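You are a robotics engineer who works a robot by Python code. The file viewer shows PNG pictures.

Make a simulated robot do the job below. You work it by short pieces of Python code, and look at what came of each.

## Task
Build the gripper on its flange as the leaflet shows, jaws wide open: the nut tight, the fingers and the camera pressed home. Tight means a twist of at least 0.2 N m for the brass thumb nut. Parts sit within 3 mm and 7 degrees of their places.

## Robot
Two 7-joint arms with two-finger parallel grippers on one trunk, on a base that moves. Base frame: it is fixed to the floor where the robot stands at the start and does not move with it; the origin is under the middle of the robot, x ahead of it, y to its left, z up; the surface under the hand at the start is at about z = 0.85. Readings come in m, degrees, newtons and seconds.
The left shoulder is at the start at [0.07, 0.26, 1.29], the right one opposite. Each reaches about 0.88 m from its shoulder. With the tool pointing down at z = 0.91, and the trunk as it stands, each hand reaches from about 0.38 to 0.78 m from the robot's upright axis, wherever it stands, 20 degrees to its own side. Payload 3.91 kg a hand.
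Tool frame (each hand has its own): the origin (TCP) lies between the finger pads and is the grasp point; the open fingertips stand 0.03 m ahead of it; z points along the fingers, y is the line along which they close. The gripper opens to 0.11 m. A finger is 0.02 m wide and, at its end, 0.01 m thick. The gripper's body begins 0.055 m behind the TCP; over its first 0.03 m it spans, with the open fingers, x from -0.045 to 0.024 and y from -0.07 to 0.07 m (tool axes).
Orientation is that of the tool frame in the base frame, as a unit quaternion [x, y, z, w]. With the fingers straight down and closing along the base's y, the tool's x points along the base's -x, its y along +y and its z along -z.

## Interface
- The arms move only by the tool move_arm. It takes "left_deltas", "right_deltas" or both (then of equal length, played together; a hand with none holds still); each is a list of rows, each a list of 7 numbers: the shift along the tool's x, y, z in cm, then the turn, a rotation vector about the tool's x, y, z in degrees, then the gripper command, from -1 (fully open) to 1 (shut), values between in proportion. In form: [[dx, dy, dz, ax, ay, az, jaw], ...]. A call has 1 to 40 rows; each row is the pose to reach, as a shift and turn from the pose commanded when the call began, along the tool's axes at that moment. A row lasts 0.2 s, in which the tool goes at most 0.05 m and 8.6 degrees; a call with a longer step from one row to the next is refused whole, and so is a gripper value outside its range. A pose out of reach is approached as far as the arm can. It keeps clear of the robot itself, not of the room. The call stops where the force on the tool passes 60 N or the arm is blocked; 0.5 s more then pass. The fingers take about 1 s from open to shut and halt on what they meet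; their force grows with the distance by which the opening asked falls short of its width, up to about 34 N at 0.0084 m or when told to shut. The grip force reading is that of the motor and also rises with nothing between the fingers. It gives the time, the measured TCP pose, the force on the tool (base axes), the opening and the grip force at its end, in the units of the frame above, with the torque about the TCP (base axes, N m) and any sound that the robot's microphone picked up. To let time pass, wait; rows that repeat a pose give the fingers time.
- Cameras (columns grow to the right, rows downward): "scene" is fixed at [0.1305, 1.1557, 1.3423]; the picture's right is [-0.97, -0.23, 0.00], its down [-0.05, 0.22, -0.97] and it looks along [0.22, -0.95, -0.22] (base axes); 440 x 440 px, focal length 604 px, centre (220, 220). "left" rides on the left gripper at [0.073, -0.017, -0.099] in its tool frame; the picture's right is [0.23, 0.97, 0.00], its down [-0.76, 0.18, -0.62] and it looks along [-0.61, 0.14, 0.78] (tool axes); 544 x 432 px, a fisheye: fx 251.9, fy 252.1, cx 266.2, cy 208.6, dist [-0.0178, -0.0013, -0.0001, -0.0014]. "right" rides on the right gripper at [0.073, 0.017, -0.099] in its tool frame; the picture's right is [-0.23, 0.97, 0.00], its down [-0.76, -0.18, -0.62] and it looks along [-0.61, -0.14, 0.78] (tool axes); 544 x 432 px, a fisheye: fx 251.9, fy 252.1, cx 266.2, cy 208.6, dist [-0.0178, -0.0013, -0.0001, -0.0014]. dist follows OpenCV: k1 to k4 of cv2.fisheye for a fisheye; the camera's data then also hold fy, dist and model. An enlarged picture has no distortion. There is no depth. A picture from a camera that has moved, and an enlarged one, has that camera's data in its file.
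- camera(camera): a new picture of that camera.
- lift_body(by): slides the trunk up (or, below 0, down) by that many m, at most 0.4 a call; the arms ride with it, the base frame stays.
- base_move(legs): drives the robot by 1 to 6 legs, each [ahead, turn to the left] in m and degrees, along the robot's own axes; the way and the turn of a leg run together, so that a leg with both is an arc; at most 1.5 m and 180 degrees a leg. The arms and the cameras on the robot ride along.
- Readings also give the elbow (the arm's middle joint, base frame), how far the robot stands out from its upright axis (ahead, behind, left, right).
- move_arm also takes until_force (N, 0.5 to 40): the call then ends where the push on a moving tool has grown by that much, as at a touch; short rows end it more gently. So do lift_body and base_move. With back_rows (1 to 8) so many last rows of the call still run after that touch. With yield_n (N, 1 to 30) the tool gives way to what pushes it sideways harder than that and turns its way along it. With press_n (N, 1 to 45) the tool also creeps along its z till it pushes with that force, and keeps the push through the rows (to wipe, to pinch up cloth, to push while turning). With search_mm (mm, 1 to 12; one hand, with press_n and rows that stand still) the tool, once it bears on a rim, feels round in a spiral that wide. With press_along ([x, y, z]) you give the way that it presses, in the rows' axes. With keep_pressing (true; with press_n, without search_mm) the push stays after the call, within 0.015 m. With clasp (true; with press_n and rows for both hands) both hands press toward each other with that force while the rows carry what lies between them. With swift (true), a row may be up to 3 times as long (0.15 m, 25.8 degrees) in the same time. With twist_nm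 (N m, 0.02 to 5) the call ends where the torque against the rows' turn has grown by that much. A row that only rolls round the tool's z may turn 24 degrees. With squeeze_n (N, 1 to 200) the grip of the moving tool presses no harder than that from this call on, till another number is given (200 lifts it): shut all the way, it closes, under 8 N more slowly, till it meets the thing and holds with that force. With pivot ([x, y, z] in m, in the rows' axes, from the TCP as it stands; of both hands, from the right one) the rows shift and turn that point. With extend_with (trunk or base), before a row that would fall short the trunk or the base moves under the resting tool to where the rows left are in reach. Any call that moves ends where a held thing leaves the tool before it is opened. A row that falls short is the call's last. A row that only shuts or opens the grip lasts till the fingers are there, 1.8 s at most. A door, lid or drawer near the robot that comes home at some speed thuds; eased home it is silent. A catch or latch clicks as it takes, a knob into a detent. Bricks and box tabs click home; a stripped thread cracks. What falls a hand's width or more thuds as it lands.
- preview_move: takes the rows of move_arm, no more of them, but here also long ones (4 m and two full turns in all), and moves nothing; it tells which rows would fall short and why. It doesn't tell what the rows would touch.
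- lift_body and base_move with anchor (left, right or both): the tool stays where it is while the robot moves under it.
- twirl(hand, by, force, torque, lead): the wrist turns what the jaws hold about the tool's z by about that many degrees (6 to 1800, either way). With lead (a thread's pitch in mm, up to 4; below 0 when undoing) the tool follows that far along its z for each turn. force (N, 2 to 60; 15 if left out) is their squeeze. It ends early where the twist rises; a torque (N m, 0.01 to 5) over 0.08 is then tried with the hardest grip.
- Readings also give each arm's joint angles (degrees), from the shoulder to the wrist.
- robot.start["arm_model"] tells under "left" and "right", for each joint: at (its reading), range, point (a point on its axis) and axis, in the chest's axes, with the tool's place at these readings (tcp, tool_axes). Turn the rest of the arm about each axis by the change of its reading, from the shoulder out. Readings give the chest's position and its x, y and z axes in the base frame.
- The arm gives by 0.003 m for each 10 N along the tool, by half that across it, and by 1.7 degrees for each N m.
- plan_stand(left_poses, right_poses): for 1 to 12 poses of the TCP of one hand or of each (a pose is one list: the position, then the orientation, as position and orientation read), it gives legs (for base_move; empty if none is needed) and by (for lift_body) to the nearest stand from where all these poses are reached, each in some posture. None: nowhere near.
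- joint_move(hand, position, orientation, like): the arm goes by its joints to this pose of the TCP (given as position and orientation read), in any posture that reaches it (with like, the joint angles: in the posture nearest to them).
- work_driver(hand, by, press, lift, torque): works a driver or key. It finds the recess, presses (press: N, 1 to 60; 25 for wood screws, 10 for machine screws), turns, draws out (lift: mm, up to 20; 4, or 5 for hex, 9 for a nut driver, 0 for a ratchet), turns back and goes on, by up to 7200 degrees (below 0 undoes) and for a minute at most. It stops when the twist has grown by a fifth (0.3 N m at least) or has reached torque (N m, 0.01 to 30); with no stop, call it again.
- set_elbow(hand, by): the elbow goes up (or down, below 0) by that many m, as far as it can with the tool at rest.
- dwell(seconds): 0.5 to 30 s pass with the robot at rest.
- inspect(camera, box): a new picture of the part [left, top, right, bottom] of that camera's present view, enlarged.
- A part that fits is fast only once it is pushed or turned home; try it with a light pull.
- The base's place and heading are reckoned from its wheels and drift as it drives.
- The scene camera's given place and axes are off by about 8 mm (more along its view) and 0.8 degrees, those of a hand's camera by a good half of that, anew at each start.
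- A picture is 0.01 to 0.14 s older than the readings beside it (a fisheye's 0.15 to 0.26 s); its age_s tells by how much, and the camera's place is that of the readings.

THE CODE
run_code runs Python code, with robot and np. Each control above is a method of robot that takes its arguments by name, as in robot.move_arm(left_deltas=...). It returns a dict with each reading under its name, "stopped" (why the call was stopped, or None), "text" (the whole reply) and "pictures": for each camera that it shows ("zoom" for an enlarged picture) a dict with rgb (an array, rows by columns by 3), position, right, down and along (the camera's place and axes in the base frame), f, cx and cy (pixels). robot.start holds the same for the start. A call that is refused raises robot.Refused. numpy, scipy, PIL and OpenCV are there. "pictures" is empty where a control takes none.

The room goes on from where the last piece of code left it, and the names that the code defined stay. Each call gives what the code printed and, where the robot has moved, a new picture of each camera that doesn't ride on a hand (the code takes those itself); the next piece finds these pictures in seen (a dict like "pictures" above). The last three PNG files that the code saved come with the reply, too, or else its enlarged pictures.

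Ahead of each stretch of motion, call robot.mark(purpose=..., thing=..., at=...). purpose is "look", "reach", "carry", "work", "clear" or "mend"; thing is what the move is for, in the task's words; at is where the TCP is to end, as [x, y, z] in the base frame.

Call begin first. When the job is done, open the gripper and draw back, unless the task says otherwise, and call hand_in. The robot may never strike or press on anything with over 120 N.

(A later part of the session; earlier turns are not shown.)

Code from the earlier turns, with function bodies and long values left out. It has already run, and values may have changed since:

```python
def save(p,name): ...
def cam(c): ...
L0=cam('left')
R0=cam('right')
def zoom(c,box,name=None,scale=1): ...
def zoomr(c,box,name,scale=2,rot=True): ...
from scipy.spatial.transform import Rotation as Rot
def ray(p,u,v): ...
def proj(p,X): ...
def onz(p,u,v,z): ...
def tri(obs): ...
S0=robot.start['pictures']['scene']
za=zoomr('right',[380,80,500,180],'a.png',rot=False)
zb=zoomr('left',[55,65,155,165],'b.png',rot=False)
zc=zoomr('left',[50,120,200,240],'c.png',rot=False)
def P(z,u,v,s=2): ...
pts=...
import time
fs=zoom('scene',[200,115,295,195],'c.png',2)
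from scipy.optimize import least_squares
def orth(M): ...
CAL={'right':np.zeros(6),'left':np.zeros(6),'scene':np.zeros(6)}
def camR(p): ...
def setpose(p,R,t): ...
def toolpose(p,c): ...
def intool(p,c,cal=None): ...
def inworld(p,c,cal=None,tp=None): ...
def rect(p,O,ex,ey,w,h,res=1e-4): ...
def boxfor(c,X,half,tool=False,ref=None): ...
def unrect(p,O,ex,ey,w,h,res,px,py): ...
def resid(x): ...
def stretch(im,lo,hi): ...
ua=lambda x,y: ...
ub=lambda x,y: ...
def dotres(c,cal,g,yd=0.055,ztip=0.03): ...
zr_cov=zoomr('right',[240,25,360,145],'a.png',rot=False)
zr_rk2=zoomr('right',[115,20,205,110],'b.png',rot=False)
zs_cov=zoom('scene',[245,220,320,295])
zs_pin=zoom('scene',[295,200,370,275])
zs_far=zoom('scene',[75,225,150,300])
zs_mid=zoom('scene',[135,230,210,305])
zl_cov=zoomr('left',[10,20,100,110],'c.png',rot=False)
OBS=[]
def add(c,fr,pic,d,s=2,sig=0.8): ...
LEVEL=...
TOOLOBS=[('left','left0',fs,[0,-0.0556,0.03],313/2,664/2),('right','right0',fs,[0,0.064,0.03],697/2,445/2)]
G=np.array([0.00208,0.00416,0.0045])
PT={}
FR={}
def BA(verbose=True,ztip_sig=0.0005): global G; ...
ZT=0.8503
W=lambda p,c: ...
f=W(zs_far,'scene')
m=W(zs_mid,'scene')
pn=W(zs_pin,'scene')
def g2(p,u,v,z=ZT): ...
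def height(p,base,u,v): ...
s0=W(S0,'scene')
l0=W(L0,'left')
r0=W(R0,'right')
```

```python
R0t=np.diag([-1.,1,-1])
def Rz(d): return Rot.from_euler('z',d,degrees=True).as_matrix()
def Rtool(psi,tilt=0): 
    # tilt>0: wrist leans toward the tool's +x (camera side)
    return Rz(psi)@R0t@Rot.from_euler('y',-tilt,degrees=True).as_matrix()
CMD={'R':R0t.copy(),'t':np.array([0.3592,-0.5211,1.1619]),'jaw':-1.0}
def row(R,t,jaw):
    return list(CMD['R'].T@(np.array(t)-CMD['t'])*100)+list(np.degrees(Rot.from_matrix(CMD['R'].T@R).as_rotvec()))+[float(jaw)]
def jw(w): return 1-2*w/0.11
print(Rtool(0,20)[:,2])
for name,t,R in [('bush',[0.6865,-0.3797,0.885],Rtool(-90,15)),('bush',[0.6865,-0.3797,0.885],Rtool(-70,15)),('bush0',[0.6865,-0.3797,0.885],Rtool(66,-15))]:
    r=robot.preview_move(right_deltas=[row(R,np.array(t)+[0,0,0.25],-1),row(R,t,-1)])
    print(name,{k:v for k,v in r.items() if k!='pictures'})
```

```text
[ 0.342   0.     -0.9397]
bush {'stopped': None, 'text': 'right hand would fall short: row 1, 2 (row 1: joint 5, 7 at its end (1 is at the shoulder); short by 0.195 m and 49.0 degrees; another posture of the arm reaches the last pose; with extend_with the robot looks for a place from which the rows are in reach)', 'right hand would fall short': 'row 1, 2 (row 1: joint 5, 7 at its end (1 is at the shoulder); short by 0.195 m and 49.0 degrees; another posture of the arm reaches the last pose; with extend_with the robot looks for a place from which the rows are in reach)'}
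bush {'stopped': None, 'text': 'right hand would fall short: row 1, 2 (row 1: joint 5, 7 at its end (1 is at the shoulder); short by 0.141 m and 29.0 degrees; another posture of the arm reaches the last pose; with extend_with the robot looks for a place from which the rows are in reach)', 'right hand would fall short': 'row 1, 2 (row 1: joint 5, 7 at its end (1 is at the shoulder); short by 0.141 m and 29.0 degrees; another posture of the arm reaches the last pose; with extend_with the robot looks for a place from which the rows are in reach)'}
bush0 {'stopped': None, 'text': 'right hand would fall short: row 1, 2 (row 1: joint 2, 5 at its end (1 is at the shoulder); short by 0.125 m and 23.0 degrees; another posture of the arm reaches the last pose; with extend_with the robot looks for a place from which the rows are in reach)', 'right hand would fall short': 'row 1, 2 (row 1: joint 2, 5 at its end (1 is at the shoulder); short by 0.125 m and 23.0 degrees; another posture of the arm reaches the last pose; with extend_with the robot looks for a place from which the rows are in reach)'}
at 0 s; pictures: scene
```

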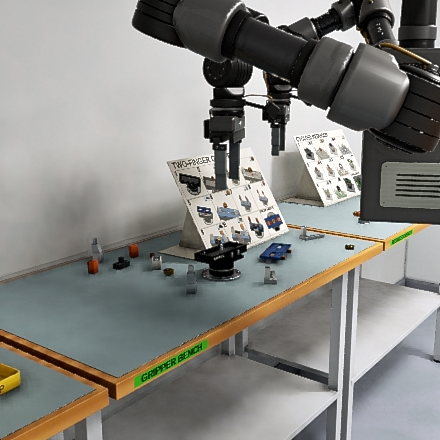

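```python
AM=robot.start['arm_model']
def rodr(a,th):
    K=np.array([[0,-a[2],a[1]],[a[2],0,-a[0]],[-a[1],a[0],0]]); return np.eye(3)+np.sin(th)*K+(1-np.cos(th))*K@K
def fk(q,side='right',chest=(np.eye(3),np.array([0.0003,0.0001,1.2898]))):
    M=AM[side]; R=chest[0].copy(); t=np.array(chest[1],float); P=[];Ax=[]
    for i in range(7):
        a=np.array(M['axis'][i]);a=a/np.linalg.norm(a);p=np.array(M['point'][i])
        P.append(R@p+t);Ax.append(R@a)
        Ri=rodr(a,np.radians(q[i]-M['at'][i])); t=t+R@(p-Ri@p); R=R@Ri
    return R@orth(np.array(M['tool_axes']).T), R@np.array(M['tcp'])+t, np.array(P),np.array(Ax)
def ik(Rg,tg,q0,side='right',chest=(np.eye(3),np.array([0.0003,0.0001,1.2898])),it=80,margin=2):
    lim=np.array(AM[side]['range']); q=np.array(q0,float)
    for k in range(it):
        R,t,P,Ax=fk(q,side,chest)
        e=np.r_[tg-t,0.3*Rot.from_matrix(Rg@R.T).as_rotvec()]
        if np.linalg.norm(e)<2e-5: break
        J=np.vstack([np.cross(Ax,t-P).T,0.3*Ax.T]); w=np.ones(7)
        for _ in range(3):
            Jw=J*w; dq=np.degrees(Jw.T@np.linalg.solve(Jw@Jw.T+1e-4*np.eye(6),e))
            bad=((q<=lim[:,0]+margin+1e-6)&(dq<0))|((q>=lim[:,1]-margin-1e-6)&(dq>0))
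            if not bad.any(): break
            w[bad]=0
        dq*=min(1,15/max(np.abs(dq).max(),1e-9))
        q=np.clip(q+dq,lim[:,0]+margin,lim[:,1]-margin)
    return q,np.linalg.norm(e)
def chest(h=0,z=1.2898,x=0,y=0): return (Rz(h),np.array([x,y,z]))
rng=np.random.default_rng(0)
def sols(R,t,side='right',ch=None,n=40):
    ch=ch or chest(); lim=np.array(AM[side]['range']); out=[]
    for k in range(n):
        q,e=ik(R,np.array(t),rng.uniform(lim[:,0],lim[:,1]),side,ch)
        if e<1e-4: out.append(q)
    return sorted(out,key=lambda q:q[1])
np.set_printoptions(precision=3,suppress=True,linewidth=170)
for name,t,R in [('stud',[0.4636,-0.268,0.94],Rtool(-24)),('bush',[0.6865,-0.3797,0.885],Rtool(-24)),('pinion',[0.155,-0.582,0.885],Rtool(-24)),('fA',[0.502,-0.124,0.9],Rtool(-24))]:
    print(name)
    for q in sols(R,t,n=14): print('  ',np.round(q),fk(q)[2][3])
```

```text
stud
   [ 104.   32. -133.  113.  -53.   -2. -170.] [ 0.398 -0.442  1.349]
   [ 104.   32. -133.  113.  -53.   -2. -170.] [ 0.398 -0.442  1.349]
   [ 104.   32. -133.  113.  -53.   -2. -170.] [ 0.398 -0.442  1.349]
bush
   [ 60.   4.   7.  27.  45. -85. -28.] [ 0.411 -0.293  1.126]
   [ 58.  14.   5.  27. -45. -85.  54.] [ 0.398 -0.357  1.125]
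pinion
   [ 74.  32. 116. 119.  81. -20. 142.] [ 0.362 -0.482  1.193]
   [ 85.  37. 122. 119.  67. -18. 140.] [ 0.356 -0.506  1.246]
   [111.  51. 132. 121.  31. -13. 135.] [ 0.28 -0.57  1.35]
   [-62.  59.  48. 119. -81. -20. 115.] [-0.074 -0.597  1.191]
   [-62.  59.  48. 119. -81. -20. 115.] [-0.074 -0.597  1.191]
   [166.  72. 119. 121. -14. -12. 126.] [ 0.107 -0.627  1.377]
   [167.  72. 119. 121. -14. -12. 126.] [ 0.106 -0.628  1.377]
   [ 37. 105. -93. 121. -35. -14. 122.] [ 0.028 -0.633  1.343]
   [ 40. 105. -95. 121. -36. -14. 122.] [ 0.024 -0.633  1.34 ]
   [-26. 111. -55. 121.  -7. -12. 127.] [ 0.135 -0.622  1.383]
   [ 103.  115. -129.  119.  -69.  -18.  117.] [-0.059 -0.613  1.239]
fA
   [  98.    8. -133.   97.  -48.    3. -159.] [ 0.447 -0.292  1.322]
at 0 s; pictures: none, as the robot has not moved
```

```python
import copy
AM=copy.deepcopy(AM)
def family(R,t,side='right',ch=None,n=60):
    ch=ch or chest(); lim=np.array(AM[side]['range']); old=AM[side]['range'][6]; AM[side]['range'][6]=[-1000,1000]; out=[]
    for k in range(n):
        q0=rng.uniform(lim[:,0],lim[:,1]); q0[1]=rng.uniform(-20,80); q0[0]=rng.uniform(0,150)
        q,e=ik(R,np.array(t),q0,side,ch,it=50)
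        q[6]=(q[6]+180)%360-180
        if e<1e-4 and not any(np.abs(q-o).max()<8 for o in out): out.append(q)
    AM[side]['range'][6]=old
    return sorted(out,key=lambda q:q[2])
print(fk(np.zeros(7))[1:])
t0=time.time()
for side in('right','left'):
  for name,t,R in [('stud',[0.4636,-0.268,0.94],Rtool(-24)),('bush',[0.6865,-0.3797,0.885],Rtool(-24)),('cover',[0.354,-0.474,0.89],Rtool(-24)),('rack1',[0.34,-0.233,0.9],Rtool(-24)),('fA',[0.502,-0.124,0.9],Rtool(-24))]:
    print(side,name)
    for q in family(R,t,side,n=40): print('  ',np.round(q),fk(q,side)[2][3],fk(q,side)[2][4])
print(time.time()-t0)
```

```text
(array([ 0.07 , -0.26 ,  0.412]), array([[ 0.07 , -0.187,  1.29 ],
       [ 0.07 , -0.26 ,  1.29 ],
       [ 0.07 , -0.26 ,  1.176],
       [ 0.101, -0.26 ,  0.911],
       [ 0.07 , -0.26 ,  0.679],
       [ 0.07 , -0.26 ,  0.602],
       [ 0.07 , -0.26 ,  0.547]]), array([[ 0., -1.,  0.],
       [-1., -0., -0.],
       [ 0., -0., -1.],
       [-0., -1.,  0.],
       [-1.,  0., -0.],
       [-0., -1.,  0.],
       [ 0., -0., -1.]]))
right stud
   [ 109.   27. -145.  114.  -41.   -0. -167.] [ 0.405 -0.413  1.382] [ 0.465 -0.268  1.208]
   [ 106.   31. -137.  114.  -49.   -2. -169.] [ 0.4   -0.434  1.36 ] [ 0.466 -0.268  1.208]
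   [  90.   39. -109.  112.  -72.   -7. -174.] [ 0.383 -0.474  1.28 ] [ 0.473 -0.271  1.207]
   [  84.   40.  -98.  111.  -80.   -9. -175.] [ 0.377 -0.48   1.251] [ 0.475 -0.272  1.207]
right bush
   [ 70.  16. -13.   6. -51. -67.  63.] [ 0.423 -0.358  1.19 ] [ 0.631 -0.424  1.105]
   [ 60.  15.   3.  24. -47. -83.  57.] [ 0.402 -0.36   1.134] [ 0.622 -0.421  1.084]
   [ 53.   7.   4.  41.  18. -94.  -3.] [ 0.387 -0.311  1.086] [ 0.618 -0.345  1.07 ]
   [ 51.   8.   6.  43.   3. -95.  10.] [ 0.382 -0.319  1.081] [ 0.612 -0.361  1.069]
   [ 59.   4.   6.  27.  45. -86. -28.] [ 0.41  -0.293  1.125] [ 0.639 -0.319  1.081]
   [ 54.  12.   9.  36. -32. -91.  41.] [ 0.388 -0.342  1.099] [ 0.613 -0.402  1.073]
right cover
   [ 105.   68. -145.  116.  -50.  -12.  156.] [ 0.231 -0.603  1.308] [ 0.365 -0.485  1.156]
   [  96.   71. -131.  116.  -57.  -13.  154.] [ 0.215 -0.611  1.286] [ 0.365 -0.487  1.156]
   [  81.   74. -110.  116.  -65.  -14.  153.] [ 0.199 -0.616  1.259] [ 0.366 -0.489  1.155]
   [ 60.  75. -83. 115. -73. -16. 151.] [ 0.184 -0.617  1.229] [ 0.367 -0.491  1.155]
   [ 39.  72. -55. 114. -82. -18. 150.] [ 0.171 -0.613  1.194] [ 0.369 -0.494  1.154]
   [-64. 125.   9. 117. -30.  -9. 160.] [ 0.282 -0.567  1.359] [ 0.363 -0.482  1.157]
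   [  77.   -5.  104.  114.   82.  -18. -176.] [ 0.438 -0.26   1.195] [ 0.377 -0.482  1.154]
   [  84.   -2.  114.  115.   70.  -15. -178.] [ 0.446 -0.276  1.24 ] [ 0.373 -0.482  1.155]
   [ 92.   3. 125. 116.  56. -13. 180.] [ 0.447 -0.304  1.288] [ 0.37  -0.481  1.156]
   [101.  10. 138. 117.  40. -10. 176.] [ 0.436 -0.348  1.337] [ 0.366 -0.48   1.156]
   [105.  15. 144. 117.  31.  -9. 174.] [ 0.425 -0.377  1.358] [ 0.365 -0.48   1.157]
right rack1
   [ 101.   21. -145.  133.  -42.  -24. -150.] [ 0.428 -0.381  1.331] [ 0.371 -0.23   1.161]
   [  95.   27. -135.  133.  -54.  -23. -150.] [ 0.418 -0.412  1.3  ] [ 0.371 -0.23   1.161]
   [  85.   33. -118.  133.  -69.  -23. -150.] [ 0.399 -0.445  1.249] [ 0.371 -0.229  1.161]
   [  77.   36. -105.  133.  -80.  -23. -149.] [ 0.384 -0.458  1.21 ] [ 0.371 -0.229  1.161]
right fA
   [ 101.    6. -139.   97.  -41.    5. -157.] [ 0.446 -0.277  1.338] [ 0.495 -0.124  1.167]
   [  95.   11. -127.   96.  -54.    1. -162.] [ 0.447 -0.307  1.303] [ 0.501 -0.124  1.168]
   [  90.   14. -117.   95.  -63.   -2. -166.] [ 0.444 -0.323  1.275] [ 0.505 -0.124  1.168]
   [  78.   17.  -95.   91.  -81.  -12. -172.] [ 0.431 -0.342  1.207] [ 0.518 -0.128  1.166]
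left stud
left bush
left cover
left rack1
left fA
22.34179973602295
at 0 s; pictures: none, as the robot has not moved
```

```python
def quat(R): return list(Rot.from_matrix(R).as_quat())
TG=dict(stud=[0.4636,-0.268,0.94],bush=[0.6865,-0.3797,0.885],tip2=[0.738,-0.372,0.89],fB=[0.812,-0.305,0.89],tip1=[0.784,-0.21,0.89],rack1=[0.3416,-0.2327,0.9],rack2=[0.297,-0.671,0.9],pinion=[0.155,-0.582,0.885],cover=[0.354,-0.474,0.89],fA=[0.502,-0.124,0.9],topL=[0.486,-0.218,1.06],topR=[0.441,-0.318,1.06])
for side in('left','right'):
    r=robot.plan_stand(**{side+'_poses':[list(t)+quat(Rtool(156)) for t in TG.values()]})
    print(side,r['text'])
    r=robot.plan_stand(**{side+'_poses':[list(t)+quat(Rtool(156)) for n,t in TG.items() if n not in('rack2','pinion','cover','rack1')]})
    print(side,r['text'])
```

```text
left legs: [[0.0, -90.0], [0.15, 0.0]]
by: -0.5
left legs: [[0.3, 0.0], [0.0, -60.0]]
by: 0.0
right legs: [[0.0, 45.0], [0.1061, 0.0], [0.0, -15.0]]
by: 0.1
right legs: [[0.0, 26.6], [0.1677, 0.0], [0.0, -26.6]]
by: -0.3
at 0 s; pictures: scene
```

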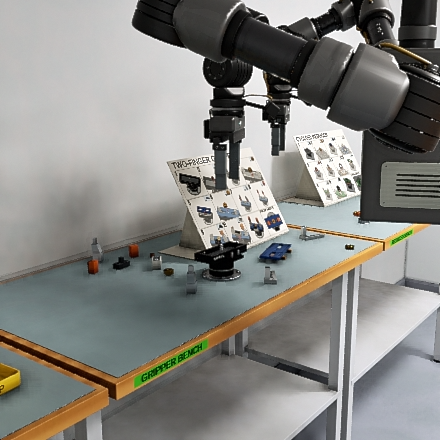

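```python
z=zoom('scene',[240,160,440,440],'a.png',2)
z=zoomr('left',[150,0,420,200],'b.png',rot=False)
z=zoomr('right',[175,215,255,295],'c.png')
for zz in(0.2,0.3,0.4): print(zz,[onz(l0,u,v,zz) for u,v in [(226,8),(260,35),(290,39),(330,29),(353,5)]])
```

```text
0.2 [array([ 0.195, -0.207,  0.2  ]), array([ 0.287, -0.049,  0.2  ]), array([0.275, 0.069, 0.2  ]), array([0.182, 0.211, 0.2  ]), array([0.039, 0.273, 0.2  ])]
0.3 [array([ 0.206, -0.188,  0.3  ]), array([ 0.29 , -0.046,  0.3  ]), array([0.279, 0.062, 0.3  ]), array([0.195, 0.19 , 0.3  ]), array([0.065, 0.246, 0.3  ])]
0.4 [array([ 0.217, -0.17 ,  0.4  ]), array([ 0.292, -0.042,  0.4  ]), array([0.282, 0.054, 0.4  ]), array([0.207, 0.169, 0.4  ]), array([0.091, 0.219, 0.4  ])]
at 0 s; pictures: a.png, b.png, c.png
```

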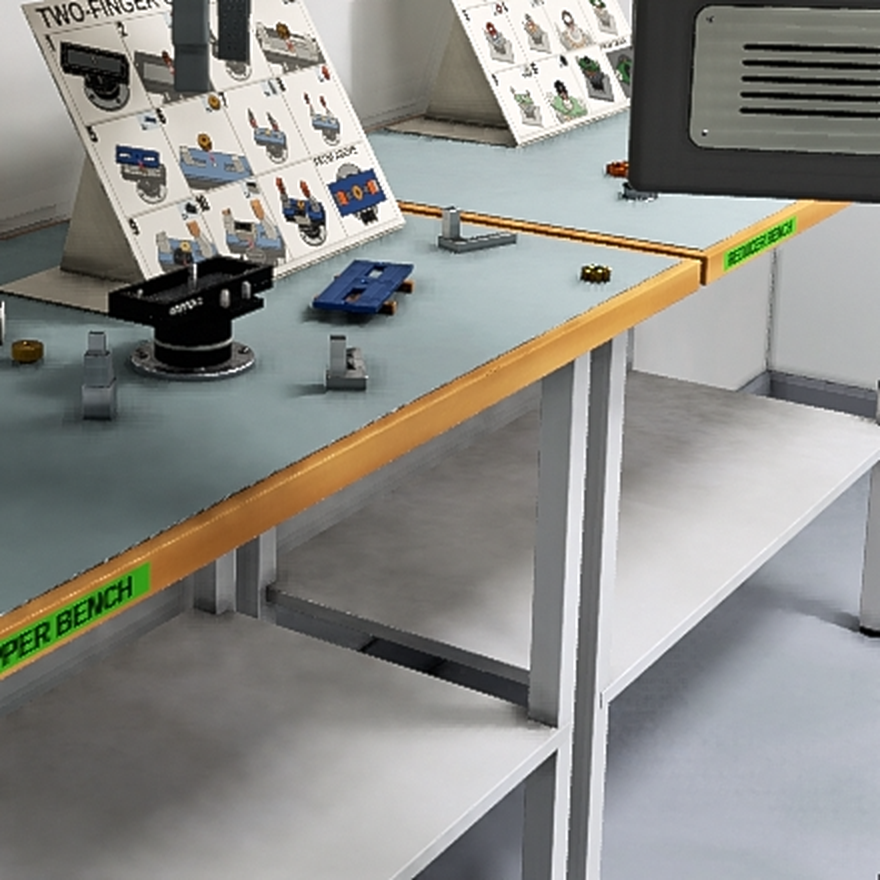

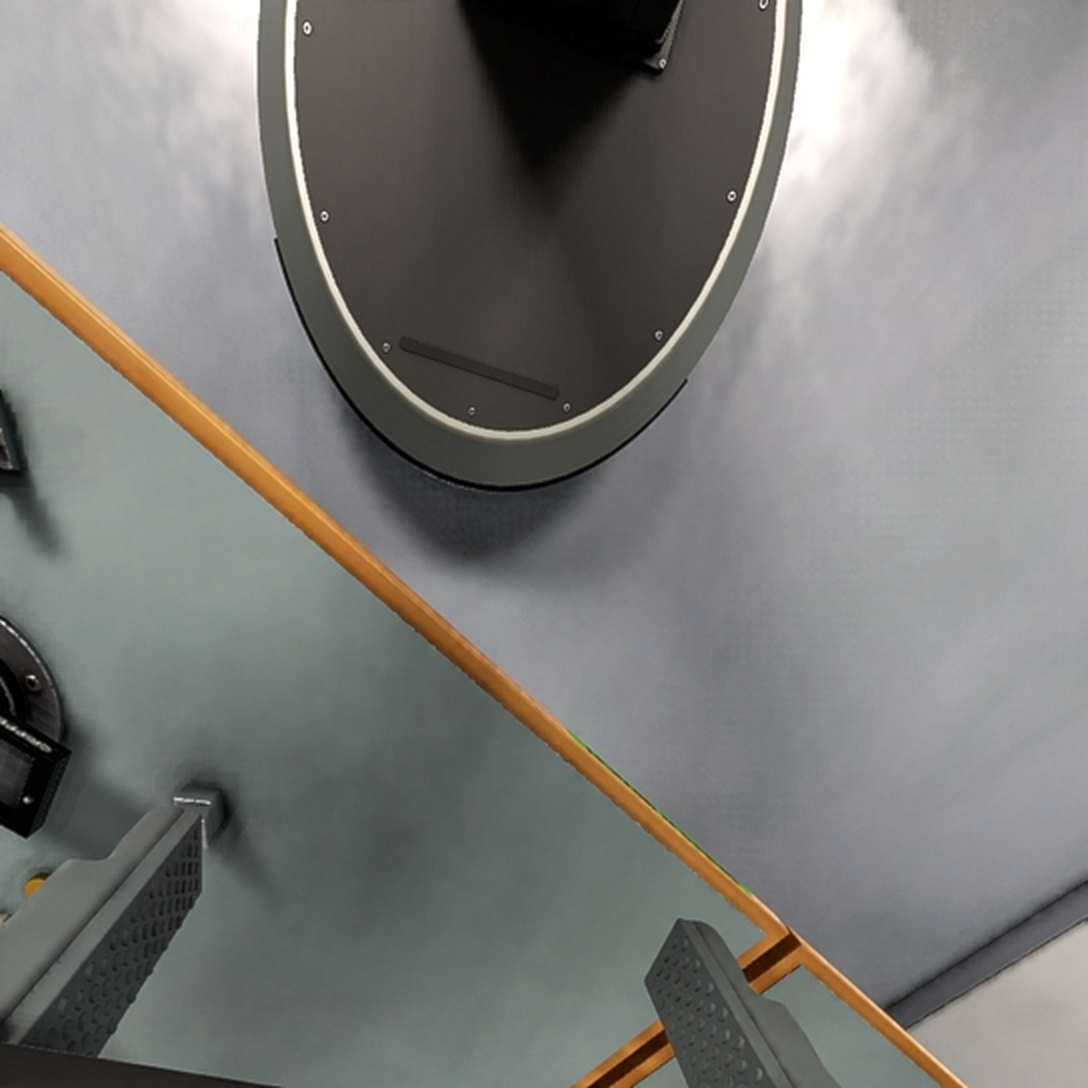

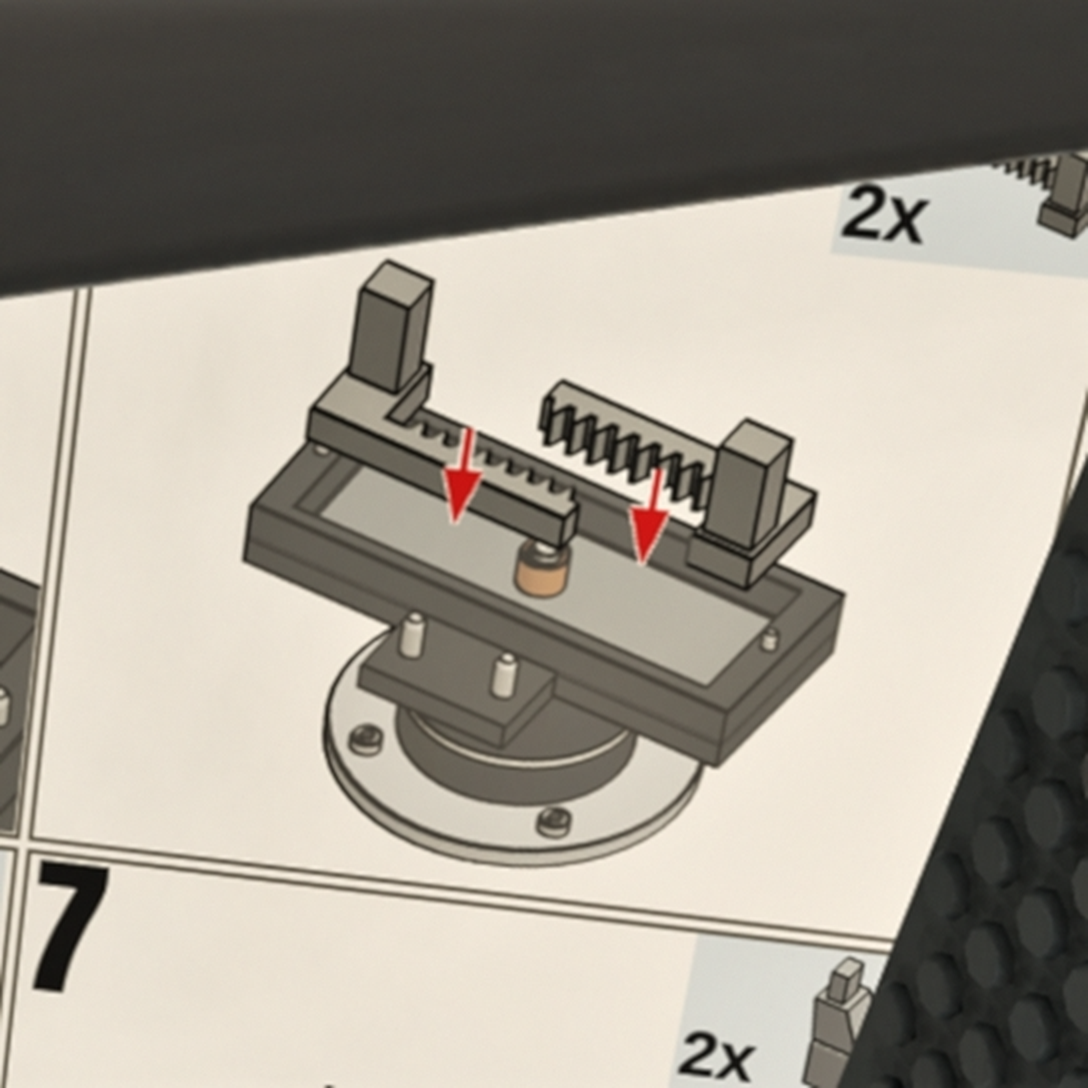

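```python
eu=np.array([np.cos(np.radians(-23.4)),np.sin(np.radians(-23.4)),0]); ew=np.array([-eu[1],eu[0],0])
def bestmargin(R,t,side,ch,seeds):
    old=AM[side]['range'][6]; AM[side]['range'][6]=[-1000,1000]; best=(-1,None)
    for m in(3,10,18,26):
        ok=False
        for q0 in ([best[1]] if best[1] is not None else seeds):
            q,e=ik(R,np.array(t),q0,side,ch,it=30,margin=m)
            if e<1e-4: best=(m,q);ok=True;break
        if not ok: break
    AM[side]['range'][6]=old
    return best
qR=np.array([95,30,-120,100,-60,-5,0.]); qL=np.array([95,30,-120,100,-60,-5,0.])
print(fk(qL,'left')[:2])
t0=time.time()
print(list(TG))
for th,uc,wc,z in [(0,0,0,1.29),(30,0,0,1.29),(20,0.04,0.07,1.29),(30,0.04,0.07,1.29),(10,0.04,0.14,1.29),(20,0.04,0.14,1.29),(20,0.04,0.14,1.35),(20,0.04,0.14,1.40),(10,0.05,0.2,1.33),(20,0.04,0.2,1.33)]:
    c=uc*eu+wc*ew; ch=chest(th,z,c[0],c[1])
    print(th,uc,wc,z,[bestmargin(Rtool(156),t,'right',ch,[qR,qR+[-20,20,30,-40,0,0,0]])[0] for t in TG.values()])
print(time.time()-t0)
```

```text
(array([[ 0.928,  0.362,  0.09 ],
       [ 0.364, -0.931, -0.006],
       [ 0.082,  0.039, -0.996]]), array([0.532, 0.242, 0.929]))
['stud', 'bush', 'tip2', 'fB', 'tip1', 'rack1', 'rack2', 'pinion', 'cover', 'fA', 'topL', 'topR']
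0 0 0 1.29 [26, -1, -1, -1, -1, 26, 26, 26, 26, 26, 26, 26]
30 0 0 1.29 [26, 26, 26, 26, 26, -1, 26, 26, 26, 26, -1, -1]
20 0.04 0.07 1.29 [26, 26, 26, 26, 26, -1, 26, 26, 26, 26, -1, -1]
30 0.04 0.07 1.29 [-1, 26, 26, 26, 26, -1, 26, -1, 26, 26, -1, -1]
10 0.04 0.14 1.29 [26, 26, 26, -1, 26, -1, 26, 26, 26, 26, -1, -1]
20 0.04 0.14 1.29 [26, 26, 26, 26, 26, -1, 26, 26, 26, 26, -1, -1]
20 0.04 0.14 1.35 [26, 26, 26, 26, 26, 26, 26, 26, 26, 26, -1, 3]
20 0.04 0.14 1.4 [26, 26, 26, 26, 26, 26, 26, 26, 26, 26, 26, 26]
10 0.05 0.2 1.33 [26, 26, 26, 26, 26, 26, 26, 26, 26, 26, -1, 26]
20 0.04 0.2 1.33 [26, 26, 26, 26, 26, 26, -1, 26, 26, 26, -1, 26]
1.9470829963684082
at 0 s; pictures: none, as the robot has not moved
```

```python
_ik=ik
def ik(Rg,tg,q0,side='right',chest=(np.eye(3),np.array([0.0003,0.0001,1.2898])),it=80,margin=2):
    lim=np.array(AM[side]['range']); return _ik(Rg,tg,np.clip(q0,lim[:,0]+margin,lim[:,1]-margin),side,chest,it,margin)
LF0=np.array([0.5011,-0.3648,0.853]);LF1=np.array([0.3503,-0.7392,0.853]);LF2=np.array([0.6523,-0.4223,1.1115])
a_,b_=np.meshgrid(np.linspace(0,1,60),np.linspace(0,1,45))
LEAF=(LF0+a_[...,None]*(LF1-LF0)+b_[...,None]*(LF2-LF0)).reshape(-1,3)
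def segd(Pt,a,b):
    d=b-a;s=np.clip((Pt-a)@d/(d@d),0,1); return np.linalg.norm(Pt-a-s[:,None]*d,axis=1).min()
def boxd(Pt,R,t,lo,hi):
    X=(Pt-t)@R; return np.linalg.norm(np.maximum(np.maximum(np.array(lo)-X,X-np.array(hi)),0),axis=1).min()
def clear(q,side,ch,Pt=None):
    Pt=LEAF if Pt is None else Pt
    R,t,P,Ax=fk(q,side,ch)
    return min(segd(Pt,P[1],P[3])-0.065,segd(Pt,P[3],P[4])-0.055,segd(Pt,P[4],P[5])-0.055,segd(Pt,P[5],t-0.085*R[:,2])-0.045)
def handclear(R,t,Pt=None,w=0.11):
    Pt=LEAF if Pt is None else Pt
    return min(boxd(Pt,R,t,[-0.047,-0.075,-0.125],[0.026,0.075,-0.055]),boxd(Pt,R,t,[0.0,-0.02,-0.16],[0.105,0.05,-0.075]),boxd(Pt,R,t,[-0.012,-w/2-0.02,-0.055],[0.012,w/2+0.02,0.03]))
qL=np.array([95,30,-120,100,-60,-5,0.])
for side,L in (('right',[(30,0,0,1.29),(30,0.03,0.04,1.36),(20,0.04,0.14,1.35),(20,0.04,0.14,1.40),(25,0.04,0.10,1.38),(10,0.05,0.2,1.36),(20,0.05,0.2,1.36)]),('left',[(-60,0.04,-0.1,1.36),(-70,0.04,-0.1,1.36),(-70,0.04,-0.05,1.36),(-60,0.04,-0.15,1.36),(-80,0.0,0,1.36)])):
  for th,uc,wc,z in L:
    c=uc*eu+wc*ew; ch=chest(th,z,c[0],c[1]); out=[]
    for t in TG.values():
        m,q=bestmargin(Rtool(156),t,side,ch,[qR,qR+[-20,20,30,-40,0,0,0]]); out.append('%d/%d'%(m,clear(q,side,ch)*1000) if m>0 else '--')
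    print(side,th,uc,wc,z,out)
```

```text
right 30 0 0 1.29 ['3/123', '26/1', '18/43', '3/127', '18/166', '--', '18/88', '3/221', '18/100', '18/156', '--', '--']
right 30 0.03 0.04 1.36 ['10/123', '26/1', '26/44', '18/127', '26/165', '3/146', '10/88', '18/219', '10/100', '18/165', '--', '--']
right 20 0.04 0.14 1.35 ['10/123', '26/2', '26/46', '18/138', '26/169', '3/200', '10/88', '3/221', '10/100', '10/164', '--', '3/172']
right 20 0.04 0.14 1.4 ['18/123', '26/3', '26/46', '3/142', '26/184', '10/200', '10/88', '26/221', '26/100', '18/184', '3/203', '3/172']
right 25 0.04 0.1 1.38 ['10/123', '26/1', '26/45', '18/135', '26/172', '3/183', '10/88', '26/221', '10/100', '18/170', '--', '--']
right 10 0.05 0.2 1.36 ['18/123', '26/4', '26/47', '--', '26/182', '3/200', '10/88', '10/221', '26/100', '18/182', '--', '3/172']
right 20 0.05 0.2 1.36 ['10/123', '26/3', '26/46', '26/142', '26/174', '3/200', '--', '3/221', '10/100', '10/175', '--', '3/172']
left -60 0.04 -0.1 1.36 ['18/123', '26/-6', '26/24', '--', '26/181', '10/188', '--', '--', '26/100', '18/221', '3/203', '10/172']
left -70 0.04 -0.1 1.36 ['10/123', '26/-3', '26/33', '26/109', '26/183', '3/147', '10/88', '10/221', '26/100', '10/221', '--', '3/172']
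left -70 0.04 -0.05 1.36 ['18/123', '26/-4', '26/31', '26/111', '26/186', '10/159', '--', '3/221', '26/100', '10/221', '--', '10/172']
left -60 0.04 -0.15 1.36 ['18/123', '26/-5', '26/26', '3/86', '26/177', '3/187', '3/88', '10/221', '26/100', '18/221', '3/203', '3/172']
left -80 0.0 0 1.36 ['18/123', '26/-6', '26/23', '10/98', '26/181', '10/186', '--', '10/221', '26/100', '10/221', '3/203', '10/172']
at 0 s; pictures: none, as the robot has not moved
```

```python
TL={k:TG[k] for k in('stud','bush','tip2','fB','tip1','rack1','fA','topL','topR','cover')}; TL['brk']=[0.733,-0.271,0.885]
TR={k:TG[k] for k in('stud','rack1','rack2','pinion','cover')}; TR['postL']=[0.486,-0.218,1.0]; TR['postR']=[0.441,-0.318,1.0]
for th,uc,wc,z in [(-51,0.053,0.0,1.29),(-55,0.053,-0.03,1.29),(-55,0.055,-0.03,1.25)]:
    c=uc*eu+wc*ew; ch=chest(th,z,c[0],c[1]); print('stand',th,uc,wc,z)
    for side,T in(('left',TL),('right',TR)):
        for n,t in T.items():
            m,q=bestmargin(Rtool(156),t,side,ch,[qR,qR+[-20,20,30,-40,0,0,0]])
            if m>0: q[6]=(q[6]+180)%360-180
            print('  ',side,n,m,None if m<0 else (np.round(q),round(clear(q,side,ch),3)))
```

```text
stand -51 0.053 0.0 1.29
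   left stud 18 (array([  94.,   22., -116.,  112.,  -66.,   -5.,   25.]), np.float64(0.124))
   left bush 18 (array([  83.,    6., -129.,   28.,  -62.,   30.,  -31.]), np.float64(-0.014))
   left tip2 -1 None
   left fB -1 None
   left tip1 18 (array([  89.,   35., -129.,   57.,  -55.,   20.,  -34.]), np.float64(0.182))
   left rack1 18 (array([  88.,    8., -119.,  123.,  -66.,  -17.,   49.]), np.float64(0.2))
   left fA 10 (array([  91.,   42., -124.,  128.,  -62.,  -20.,   18.]), np.float64(0.221))
   left topL 10 (array([ 110.,   32., -111.,  127.,  -72.,    7.,   30.]), np.float64(0.204))
   left topR 18 (array([ 111.,   15., -114.,  110.,  -66.,   13.,   30.]), np.float64(0.173))
   left cover 3 (array([  85.,  -15., -118.,   56.,  -65.,   10.,   11.]), np.float64(0.101))
   left brk 18 (array([  89.,   28., -127.,   58.,  -56.,   17.,  -27.]), np.float64(0.109))
   right stud -1 None
   right rack1 3 (array([  88.,  -20., -115.,   95.,  -65.,   -4.,   -3.]), np.float64(0.2))
   right rack2 18 (array([  88.,    8., -129.,   48.,  -58.,   24.,  -69.]), np.float64(0.089))
   right pinion 18 (array([  94.,   31., -129.,   99.,  -53.,   -2.,  -50.]), np.float64(0.222))
   right cover 18 (array([  91.,   -1., -124.,   76.,  -57.,    8.,  -38.]), np.float64(0.101))
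   right postL -1 None
   right postR 3 (array([  98.,  -20., -110.,   70.,  -71.,   15.,  -26.]), np.float64(0.141))
stand -55 0.053 -0.03 1.29
   left stud 18 (array([  95.,   31., -118.,  121.,  -66.,   -9.,   27.]), np.float64(0.124))
   left bush 18 (array([  87.,   22., -127.,   52.,  -57.,   20.,  -22.]), np.float64(-0.008))
   left tip2 18 (array([  84.,   18., -129.,   31.,  -61.,   30.,  -36.]), np.float64(0.018))
   left fB 3 (array([  81.,   22., -144.,   22.,  -51.,   46.,  -38.]), np.float64(0.095))
   left tip1 18 (array([  91.,   46., -129.,   64.,  -55.,   16.,  -35.]), np.float64(0.184))
   left rack1 10 (array([  87.,   14., -120.,  131.,  -68.,  -22.,   54.]), np.float64(0.198))
   left fA 10 (array([  91.,   53., -127.,  133.,  -61.,  -24.,   15.]), np.float64(0.221))
   left topL 3 (array([ 113.,   42., -114.,  135.,  -72.,    6.,   31.]), np.float64(0.204))
   left topR 18 (array([ 113.,   24., -116.,  120.,  -66.,   10.,   34.]), np.float64(0.173))
   left cover 18 (array([  86.,   -3., -115.,   73.,  -65.,    4.,   19.]), np.float64(0.101))
   left brk 18 (array([  90.,   39., -127.,   68.,  -55.,   13.,  -26.]), np.float64(0.111))
   right stud -1 None
   right rack1 -1 None
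   right rack2 18 (array([  87.,   -1., -129.,   42.,  -59.,   26.,  -70.]), np.float64(0.089))
   right pinion 18 (array([  93.,   23., -127.,   98.,  -54.,   -2.,  -47.]), np.float64(0.222))
   right cover 10 (array([  90.,  -10., -123.,   70.,  -58.,   11.,  -38.]), np.float64(0.101))
   right postL -1 None
   right postR -1 None
stand -55 0.055 -0.03 1.25
   left stud 18 (array([ 102.,   31., -118.,  125.,  -66.,   -4.,   31.]), np.float64(0.124))
   left bush 18 (array([  92.,   24., -126.,   58.,  -61.,   19.,  -21.]), np.float64(-0.007))
   left tip2 18 (array([  90.,   22., -129.,   41.,  -62.,   28.,  -32.]), np.float64(0.021))
   left fB 10 (array([  88.,   25., -137.,   30.,  -59.,   39.,  -42.]), np.float64(0.1))
   left tip1 18 (array([  96.,   48., -129.,   69.,  -59.,   16.,  -35.]), np.float64(0.185))
   left rack1 3 (array([  92.,   14., -117.,  136.,  -69.,  -17.,   60.]), np.float64(0.193))
   left fA 3 (array([  97.,   54., -126.,  139.,  -66.,  -19.,   21.]), np.float64(0.221))
   left topL 3 (array([ 118.,   42., -111.,  136.,  -74.,   13.,   32.]), np.float64(0.204))
   left topR 18 (array([ 118.,   25., -115.,  121.,  -66.,   16.,   35.]), np.float64(0.173))
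   left cover 18 (array([  92.,   -2., -115.,   78.,  -66.,    7.,   22.]), np.float64(0.101))
   left brk 18 (array([  95.,   41., -127.,   72.,  -59.,   13.,  -25.]), np.float64(0.111))
   right stud -1 None
   right rack1 -1 None
   right rack2 18 (array([  93.,    1., -129.,   50.,  -60.,   26.,  -66.]), np.float64(0.089))
   right pinion 18 (array([  98.,   24., -126.,  102.,  -57.,    0.,  -45.]), np.float64(0.222))
   right cover 10 (array([  94.,   -8., -121.,   75.,  -60.,   12.,  -36.]), np.float64(0.101))
   right postL -1 None
   right postR -1 None
at 0 s; pictures: none, as the robot has not moved
```

```python
def bestmargin(R,t,side,ch,seeds,ms=(2,5,8,11,14,17,20)):
    old=AM[side]['range'][6]; AM[side]['range'][6]=[-1000,1000]; best=(-1,None)
    for m in ms:
        ok=False
        for q0 in ([best[1]] if best[1] is not None else seeds):
            q,e=ik(R,np.array(t),q0,side,ch,it=25,margin=m)
            if e<1e-4: best=(m,q);ok=True;break
        if not ok: break
    AM[side]['range'][6]=old
    return best
T1=dict(fB=[0.812,-0.305,0.89],topL=[0.486,-0.218,1.04],topR=[0.441,-0.318,1.04],rack1=[0.3416,-0.2327,0.9],rack2=[0.297,-0.671,0.9],pinion=[0.155,-0.582,0.885],fA=[0.502,-0.124,0.9],tip2=[0.738,-0.372,0.89],tip1=[0.784,-0.21,0.89],brkP=[0.425,-0.25,0.95])
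t0=time.time(); res=[]
for side,ths,wcs in(('left',(-55,-65,-75,-85),(-0.15,-0.1,-0.05,0)),('right',(10,20,30,40),(0,0.07,0.14,0.2))):
  for th in ths:
    for wc in wcs:
      for uc in(0.0,0.05):
        for z in(1.3,1.36,1.42):
          c=uc*eu+wc*ew; ch=chest(th,z,c[0],c[1]); out=[]
          for t in T1.values():
            out.append(bestmargin(Rtool(156),t,side,ch,[qR,qR+[-20,20,30,-40,0,0,0]])[0])
            if out.count(-1)>1: break
          if len(out)==len(T1): res.append((sorted(out)[:3],side,th,uc,wc,z,out))
res.sort(key=lambda r:r[0],reverse=True); print(list(T1))
for r in res[:25]: print(r)
print(time.time()-t0)
```

```text
['fB', 'topL', 'topR', 'rack1', 'rack2', 'pinion', 'fA', 'tip2', 'tip1', 'brkP']
([5, 8, 8], 'right', 20, 0.05, 0.14, 1.42, [8, 5, 8, 14, 20, 20, 20, 20, 20, 14])
([5, 5, 11], 'left', -65, 0.05, -0.15, 1.42, [5, 5, 11, 14, 11, 14, 20, 20, 20, 14])
([5, 5, 5], 'left', -75, 0.0, -0.15, 1.36, [8, 5, 5, 5, 20, 20, 20, 20, 20, 8])
([2, 8, 11], 'left', -75, 0.05, -0.1, 1.42, [20, 2, 8, 14, 17, 20, 20, 20, 20, 11])
([2, 8, 8], 'left', -75, 0.0, -0.1, 1.36, [8, 2, 8, 8, 20, 20, 20, 20, 20, 8])
([2, 5, 11], 'left', -75, 0.05, -0.15, 1.42, [20, 2, 5, 11, 20, 20, 20, 20, 20, 11])
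([2, 5, 8], 'left', -85, 0.0, -0.05, 1.36, [20, 2, 8, 5, 20, 20, 17, 20, 20, 8])
([2, 5, 8], 'right', 30, 0.05, 0, 1.42, [14, 5, 2, 11, 8, 20, 20, 20, 20, 11])
([2, 5, 8], 'right', 40, 0.0, 0.07, 1.36, [20, 2, 8, 5, 8, 14, 17, 20, 20, 8])
([2, 2, 8], 'right', 30, 0.05, 0.07, 1.42, [20, 2, 2, 11, 8, 20, 20, 20, 20, 11])
([2, 2, 5], 'left', -85, 0.0, -0.15, 1.36, [20, 5, 2, 2, 20, 20, 20, 20, 20, 5])
([2, 2, 5], 'left', -85, 0.0, -0.1, 1.36, [20, 2, 2, 5, 20, 20, 20, 20, 20, 5])
([2, 2, 5], 'right', 30, 0.0, 0.07, 1.36, [2, 2, 5, 5, 14, 20, 20, 20, 20, 8])
([2, 2, 5], 'right', 40, 0.0, 0, 1.36, [14, 2, 2, 5, 5, 17, 20, 20, 20, 5])
([-1, 11, 11], 'left', -75, 0.0, -0.15, 1.42, [-1, 11, 11, 17, 20, 20, 20, 20, 20, 17])
([-1, 11, 11], 'right', 10, 0.05, 0.14, 1.42, [-1, 11, 11, 14, 20, 20, 20, 20, 14, 17])
([-1, 11, 11], 'right', 10, 0.05, 0.2, 1.42, [-1, 11, 17, 17, 20, 11, 20, 17, 20, 17])
([-1, 11, 11], 'right', 30, 0.0, 0.07, 1.42, [-1, 11, 11, 17, 14, 20, 20, 20, 20, 17])
([-1, 8, 11], 'left', -85, 0.0, -0.15, 1.42, [-1, 11, 8, 14, 20, 20, 20, 20, 20, 14])
([-1, 8, 11], 'left', -85, 0.0, -0.1, 1.42, [-1, 8, 11, 14, 20, 20, 20, 20, 20, 14])
([-1, 8, 8], 'left', -65, 0.0, -0.15, 1.36, [-1, 8, 14, 8, 14, 17, 20, 17, 20, 11])
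([-1, 8, 8], 'right', 20, 0.0, 0.07, 1.36, [-1, 8, 8, 8, 14, 8, 20, 20, 8, 11])
([-1, 8, 8], 'right', 20, 0.0, 0.14, 1.36, [-1, 8, 11, 8, 20, 8, 20, 20, 20, 11])
([-1, 8, 8], 'right', 30, 0.0, 0.2, 1.36, [11, 8, 17, 14, -1, 8, 17, 20, 20, 14])
([-1, 5, 11], 'left', -85, 0.05, -0.05, 1.42, [20, -1, 5, 14, 20, 20, 20, 20, 20, 11])
52.057947874069214
at 0 s; pictures: none, as the robot has not moved
```

```python
bushP=np.array([0.6865,-0.3797,0.8503])
for th in(0,10):
  ch=chest(th)
  for psi,tilt in[(246+20,20),(246+45,20),(246+45,25),(246+30,25),(66+20,-20),(66+30,-25),(66+45,-25),(66+45,-20),(66+45,-30)]:
    R=Rtool(psi,tilt); t=bushP+[0,0,0.005]-0.03*R[:,2]
    m,q=bestmargin(R,t,'right',ch,[qR,qR+[-20,20,30,-40,0,0,0]])
    if m>0: q[6]=(q[6]+180)%360-180
    print(th,psi,tilt,R[:,2],m,None if m<0 else (np.round(q),round(clear(q,'right',ch),3)),round(handclear(R,t,w=0.04),3))
T2={k:T1[k] for k in('fB','topL','topR','fA','tip2','tip1','brkP')}
for th,uc,wc in[(-60,0.05,0),(-65,0.05,0),(-65,0.05,0.03),(-70,0.03,0.0),(-75,0,0),(-70,0,0),(-60,0.05,-0.04)]:
  for z in(1.29,1.33,1.37):
    c=uc*eu+wc*ew; ch=chest(th,z,c[0],c[1])
    print(th,uc,wc,z,[bestmargin(Rtool(156),t,'left',ch,[qR,qR+[-20,20,30,-40,0,0,0]])[0] for t in T2.values()])
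```

```text
0 266 20 [-0.024 -0.341 -0.94 ] -1 None 0.034
0 291 20 [ 0.123 -0.319 -0.94 ] 20 (array([  84.,   14., -127.,   39.,  -63.,    5., -168.]), np.float64(0.053)) 0.015
0 291 25 [ 0.151 -0.395 -0.906] 17 (array([  84.,   13., -130.,   42.,  -63.,    1., -163.]), np.float64(0.063)) 0.019
0 276 25 [ 0.044 -0.42  -0.906] 20 (array([ 66.,  13., -40.,  22., -61., -72., 152.]), np.float64(0.025)) 0.033
0 86 -20 [-0.024 -0.341 -0.94 ] -1 None 0.007
0 96 -25 [ 0.044 -0.42  -0.906] 20 (array([ 66.,  13., -40.,  22., -61., -72., -28.]), np.float64(0.025)) 0.016
0 111 -25 [ 0.151 -0.395 -0.906] 17 (array([  83.,   13., -127.,   41.,  -65.,   -1.,   15.]), np.float64(0.063)) 0.014
0 111 -20 [ 0.123 -0.319 -0.94 ] 20 (array([  83.,   14., -126.,   39.,  -64.,    4.,   11.]), np.float64(0.053)) 0.018
0 111 -30 [ 0.179 -0.467 -0.866] 17 (array([  83.,   12., -127.,   42.,  -66.,   -6.,   17.]), np.float64(0.069)) 0.02
10 266 20 [-0.024 -0.341 -0.94 ] 14 (array([  85.,   24., -133.,   43.,  -67.,   12., -141.]), np.float64(0.071)) 0.034
10 291 20 [ 0.123 -0.319 -0.94 ] 20 (array([  88.,   33., -127.,   61.,  -62.,   -3., -158.]), np.float64(0.053)) 0.015
10 291 25 [ 0.151 -0.395 -0.906] 17 (array([  88.,   31., -130.,   63.,  -63.,   -7., -154.]), np.float64(0.063)) 0.019
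10 276 25 [ 0.044 -0.42  -0.906] 14 (array([  86.,   25., -133.,   51.,  -66.,    3., -144.]), np.float64(0.076)) 0.033
10 86 -20 [-0.024 -0.341 -0.94 ] 14 (array([  84.,   25., -127.,   41.,  -70.,    8.,   36.]), np.float64(0.071)) 0.007
10 96 -25 [ 0.044 -0.42  -0.906] 14 (array([  84.,   26., -126.,   49.,  -70.,   -1.,   33.]), np.float64(0.076)) 0.016
10 111 -25 [ 0.151 -0.395 -0.906] 17 (array([  87.,   32., -126.,   62.,  -65.,   -9.,   24.]), np.float64(0.063)) 0.014
10 111 -20 [ 0.123 -0.319 -0.94 ] 20 (array([  87.,   34., -125.,   61.,  -63.,   -4.,   21.]), np.float64(0.053)) 0.018
10 111 -30 [ 0.179 -0.467 -0.866] 17 (array([  86.,   30., -127.,   63.,  -67.,  -13.,   28.]), np.float64(0.069)) 0.02
-60 0.05 0 1.29 [14, 8, 20, 8, 20, 20, 14]
-60 0.05 0 1.33 [5, 11, 20, 14, 20, 20, 17]
-60 0.05 0 1.37 [-1, 14, 20, 20, 2, 20, 20]
-65 0.05 0 1.29 [20, 2, 17, 5, 20, 20, 8]
-65 0.05 0 1.33 [20, 5, 20, 11, 20, 20, 14]
-65 0.05 0 1.37 [11, 8, 20, 17, 20, 20, 20]
-65 0.05 0.03 1.29 [20, 5, 20, 5, 20, 20, 14]
-65 0.05 0.03 1.33 [17, 8, 20, 11, 20, 20, 17]
-65 0.05 0.03 1.37 [5, 11, 20, 17, 14, 20, 20]
-70 0.03 0.0 1.29 [20, 2, 17, 5, 20, 20, 8]
-70 0.03 0.0 1.33 [20, 5, 17, 11, 20, 20, 11]
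-70 0.03 0.0 1.37 [8, 8, 20, 17, 20, 20, 17]
-75 0 0 1.29 [14, 5, 17, 8, 20, 20, 8]
-75 0 0 1.33 [5, 5, 17, 14, 20, 20, 11]
-75 0 0 1.37 [-1, 11, 20, 20, 17, 20, 17]
-70 0 0 1.29 [-1, 8, 17, 11, 20, 20, 11]
-70 0 0 1.33 [-1, 11, 20, 17, 11, 20, 17]
-70 0 0 1.37 [-1, 14, 20, 20, -1, 20, 20]
-60 0.05 -0.04 1.29 [20, 2, 17, 5, 20, 20, 8]
-60 0.05 -0.04 1.33 [14, 5, 20, 11, 20, 20, 14]
-60 0.05 -0.04 1.37 [-1, 8, 20, 17, 20, 20, 17]
at 0 s; pictures: none, as the robot has not moved
```

```python
CMDS={'right':{'R':R0t.copy(),'t':np.array([0.3592,-0.5211,1.1619]),'jaw':-1.0},'left':{'R':R0t.copy(),'t':np.array([0.3868,0.0053,1.1615]),'jaw':-1.0}}
def row(side,R,t,jaw):
    C=CMDS[side]
    return [float(x) for x in list(C['R'].T@(np.array(t)-C['t'])*100)+list(np.degrees(Rot.from_matrix(C['R'].T@R).as_rotvec()))+[jaw]]
def emul(stand,seq,side='left'):
    th,uc,wc,z=stand; c=uc*eu+wc*ew; rows=[]
    for t,psi,tilt in seq:
        rows.append(row(side,Rz(-th)@Rtool(psi,tilt),Rz(-th)@(np.array(t)-c)+[0,0,1.29-z],-1))
    return robot.preview_move(**{side+'_deltas':rows})['text']
up=lambda t,d:np.array(t)+[0,0,d]
res=[]
for th in(-70,-75,-80):
  for wc in(-0.17,-0.14,-0.11):
    for uc in(-0.01,0.015,0.04):
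      for z in(1.37,1.40,1.425):
        c=uc*eu+wc*ew; ch=chest(th,z,c[0],c[1])
        out=[bestmargin(Rtool(156),t,'left',ch,[qR,qR+[-20,20,30,-40,0,0,0]])[0] for t in list(T1.values())[:6]]
        res.append((sorted(out)[:3],th,uc,wc,z,out))
res.sort(key=lambda r:r[0],reverse=True)
for r in res[:8]: print(r)
st=res[0][1:5]; c=st[1]*eu+st[2]*ew; ch=chest(st[0],st[3],c[0],c[1])
for n,t in T1.items():
    m,q=bestmargin(Rtool(156),t,'left',ch,[qR,qR+[-20,20,30,-40,0,0,0]]); q[6]=(q[6]+180)%360-180; print(n,m,np.round(q),round(clear(q,'left',ch),3))
```

```text
([5, 8, 14], -75, 0.04, -0.11, 1.425, [20, 5, 8, 14, 20, 20])
([5, 8, 11], -75, 0.015, -0.11, 1.4, [8, 5, 11, 11, 20, 20])
([5, 8, 8], -70, 0.04, -0.17, 1.425, [8, 5, 8, 14, 20, 20])
([5, 8, 8], -70, 0.04, -0.14, 1.425, [8, 5, 8, 14, 17, 20])
([5, 8, 8], -75, 0.015, -0.14, 1.4, [8, 5, 8, 11, 20, 20])
([5, 8, 8], -80, -0.01, -0.11, 1.37, [8, 5, 8, 8, 20, 20])
([5, 5, 14], -75, 0.04, -0.17, 1.425, [17, 5, 5, 14, 20, 20])
([5, 5, 14], -75, 0.04, -0.14, 1.425, [20, 5, 5, 14, 20, 20])
fB 20 [  57.   53. -127.   25.  -31.   39.  -37.] 0.099
topL 5 [  94.   86. -132.  138.  -63.  -27.    7.] 0.195
topR 8 [  92.   63. -127.  134.  -62.  -23.   26.] 0.162
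rack1 14 [  59.   48. -129.  128.  -42.  -52.   25.] 0.171
rack2 20 [  71.   -1. -123.   34.  -55.   14.    6.] 0.089
pinion 20 [  70.   -2. -118.   64.  -57.   -7.   30.] 0.222
fA 20 [  49.   83. -127.  118.  -14.  -32.  -27.] 0.221
tip2 20 [  67.   55. -127.   49.  -36.   21.  -29.] 0.029
tip1 20 [  60.   71. -127.   56.  -26.   22.  -37.] 0.179
brkP 14 [  72.   64. -130.  130.  -45.  -39.   12.] 0.163
at 0 s; pictures: none, as the robot has not moved
```

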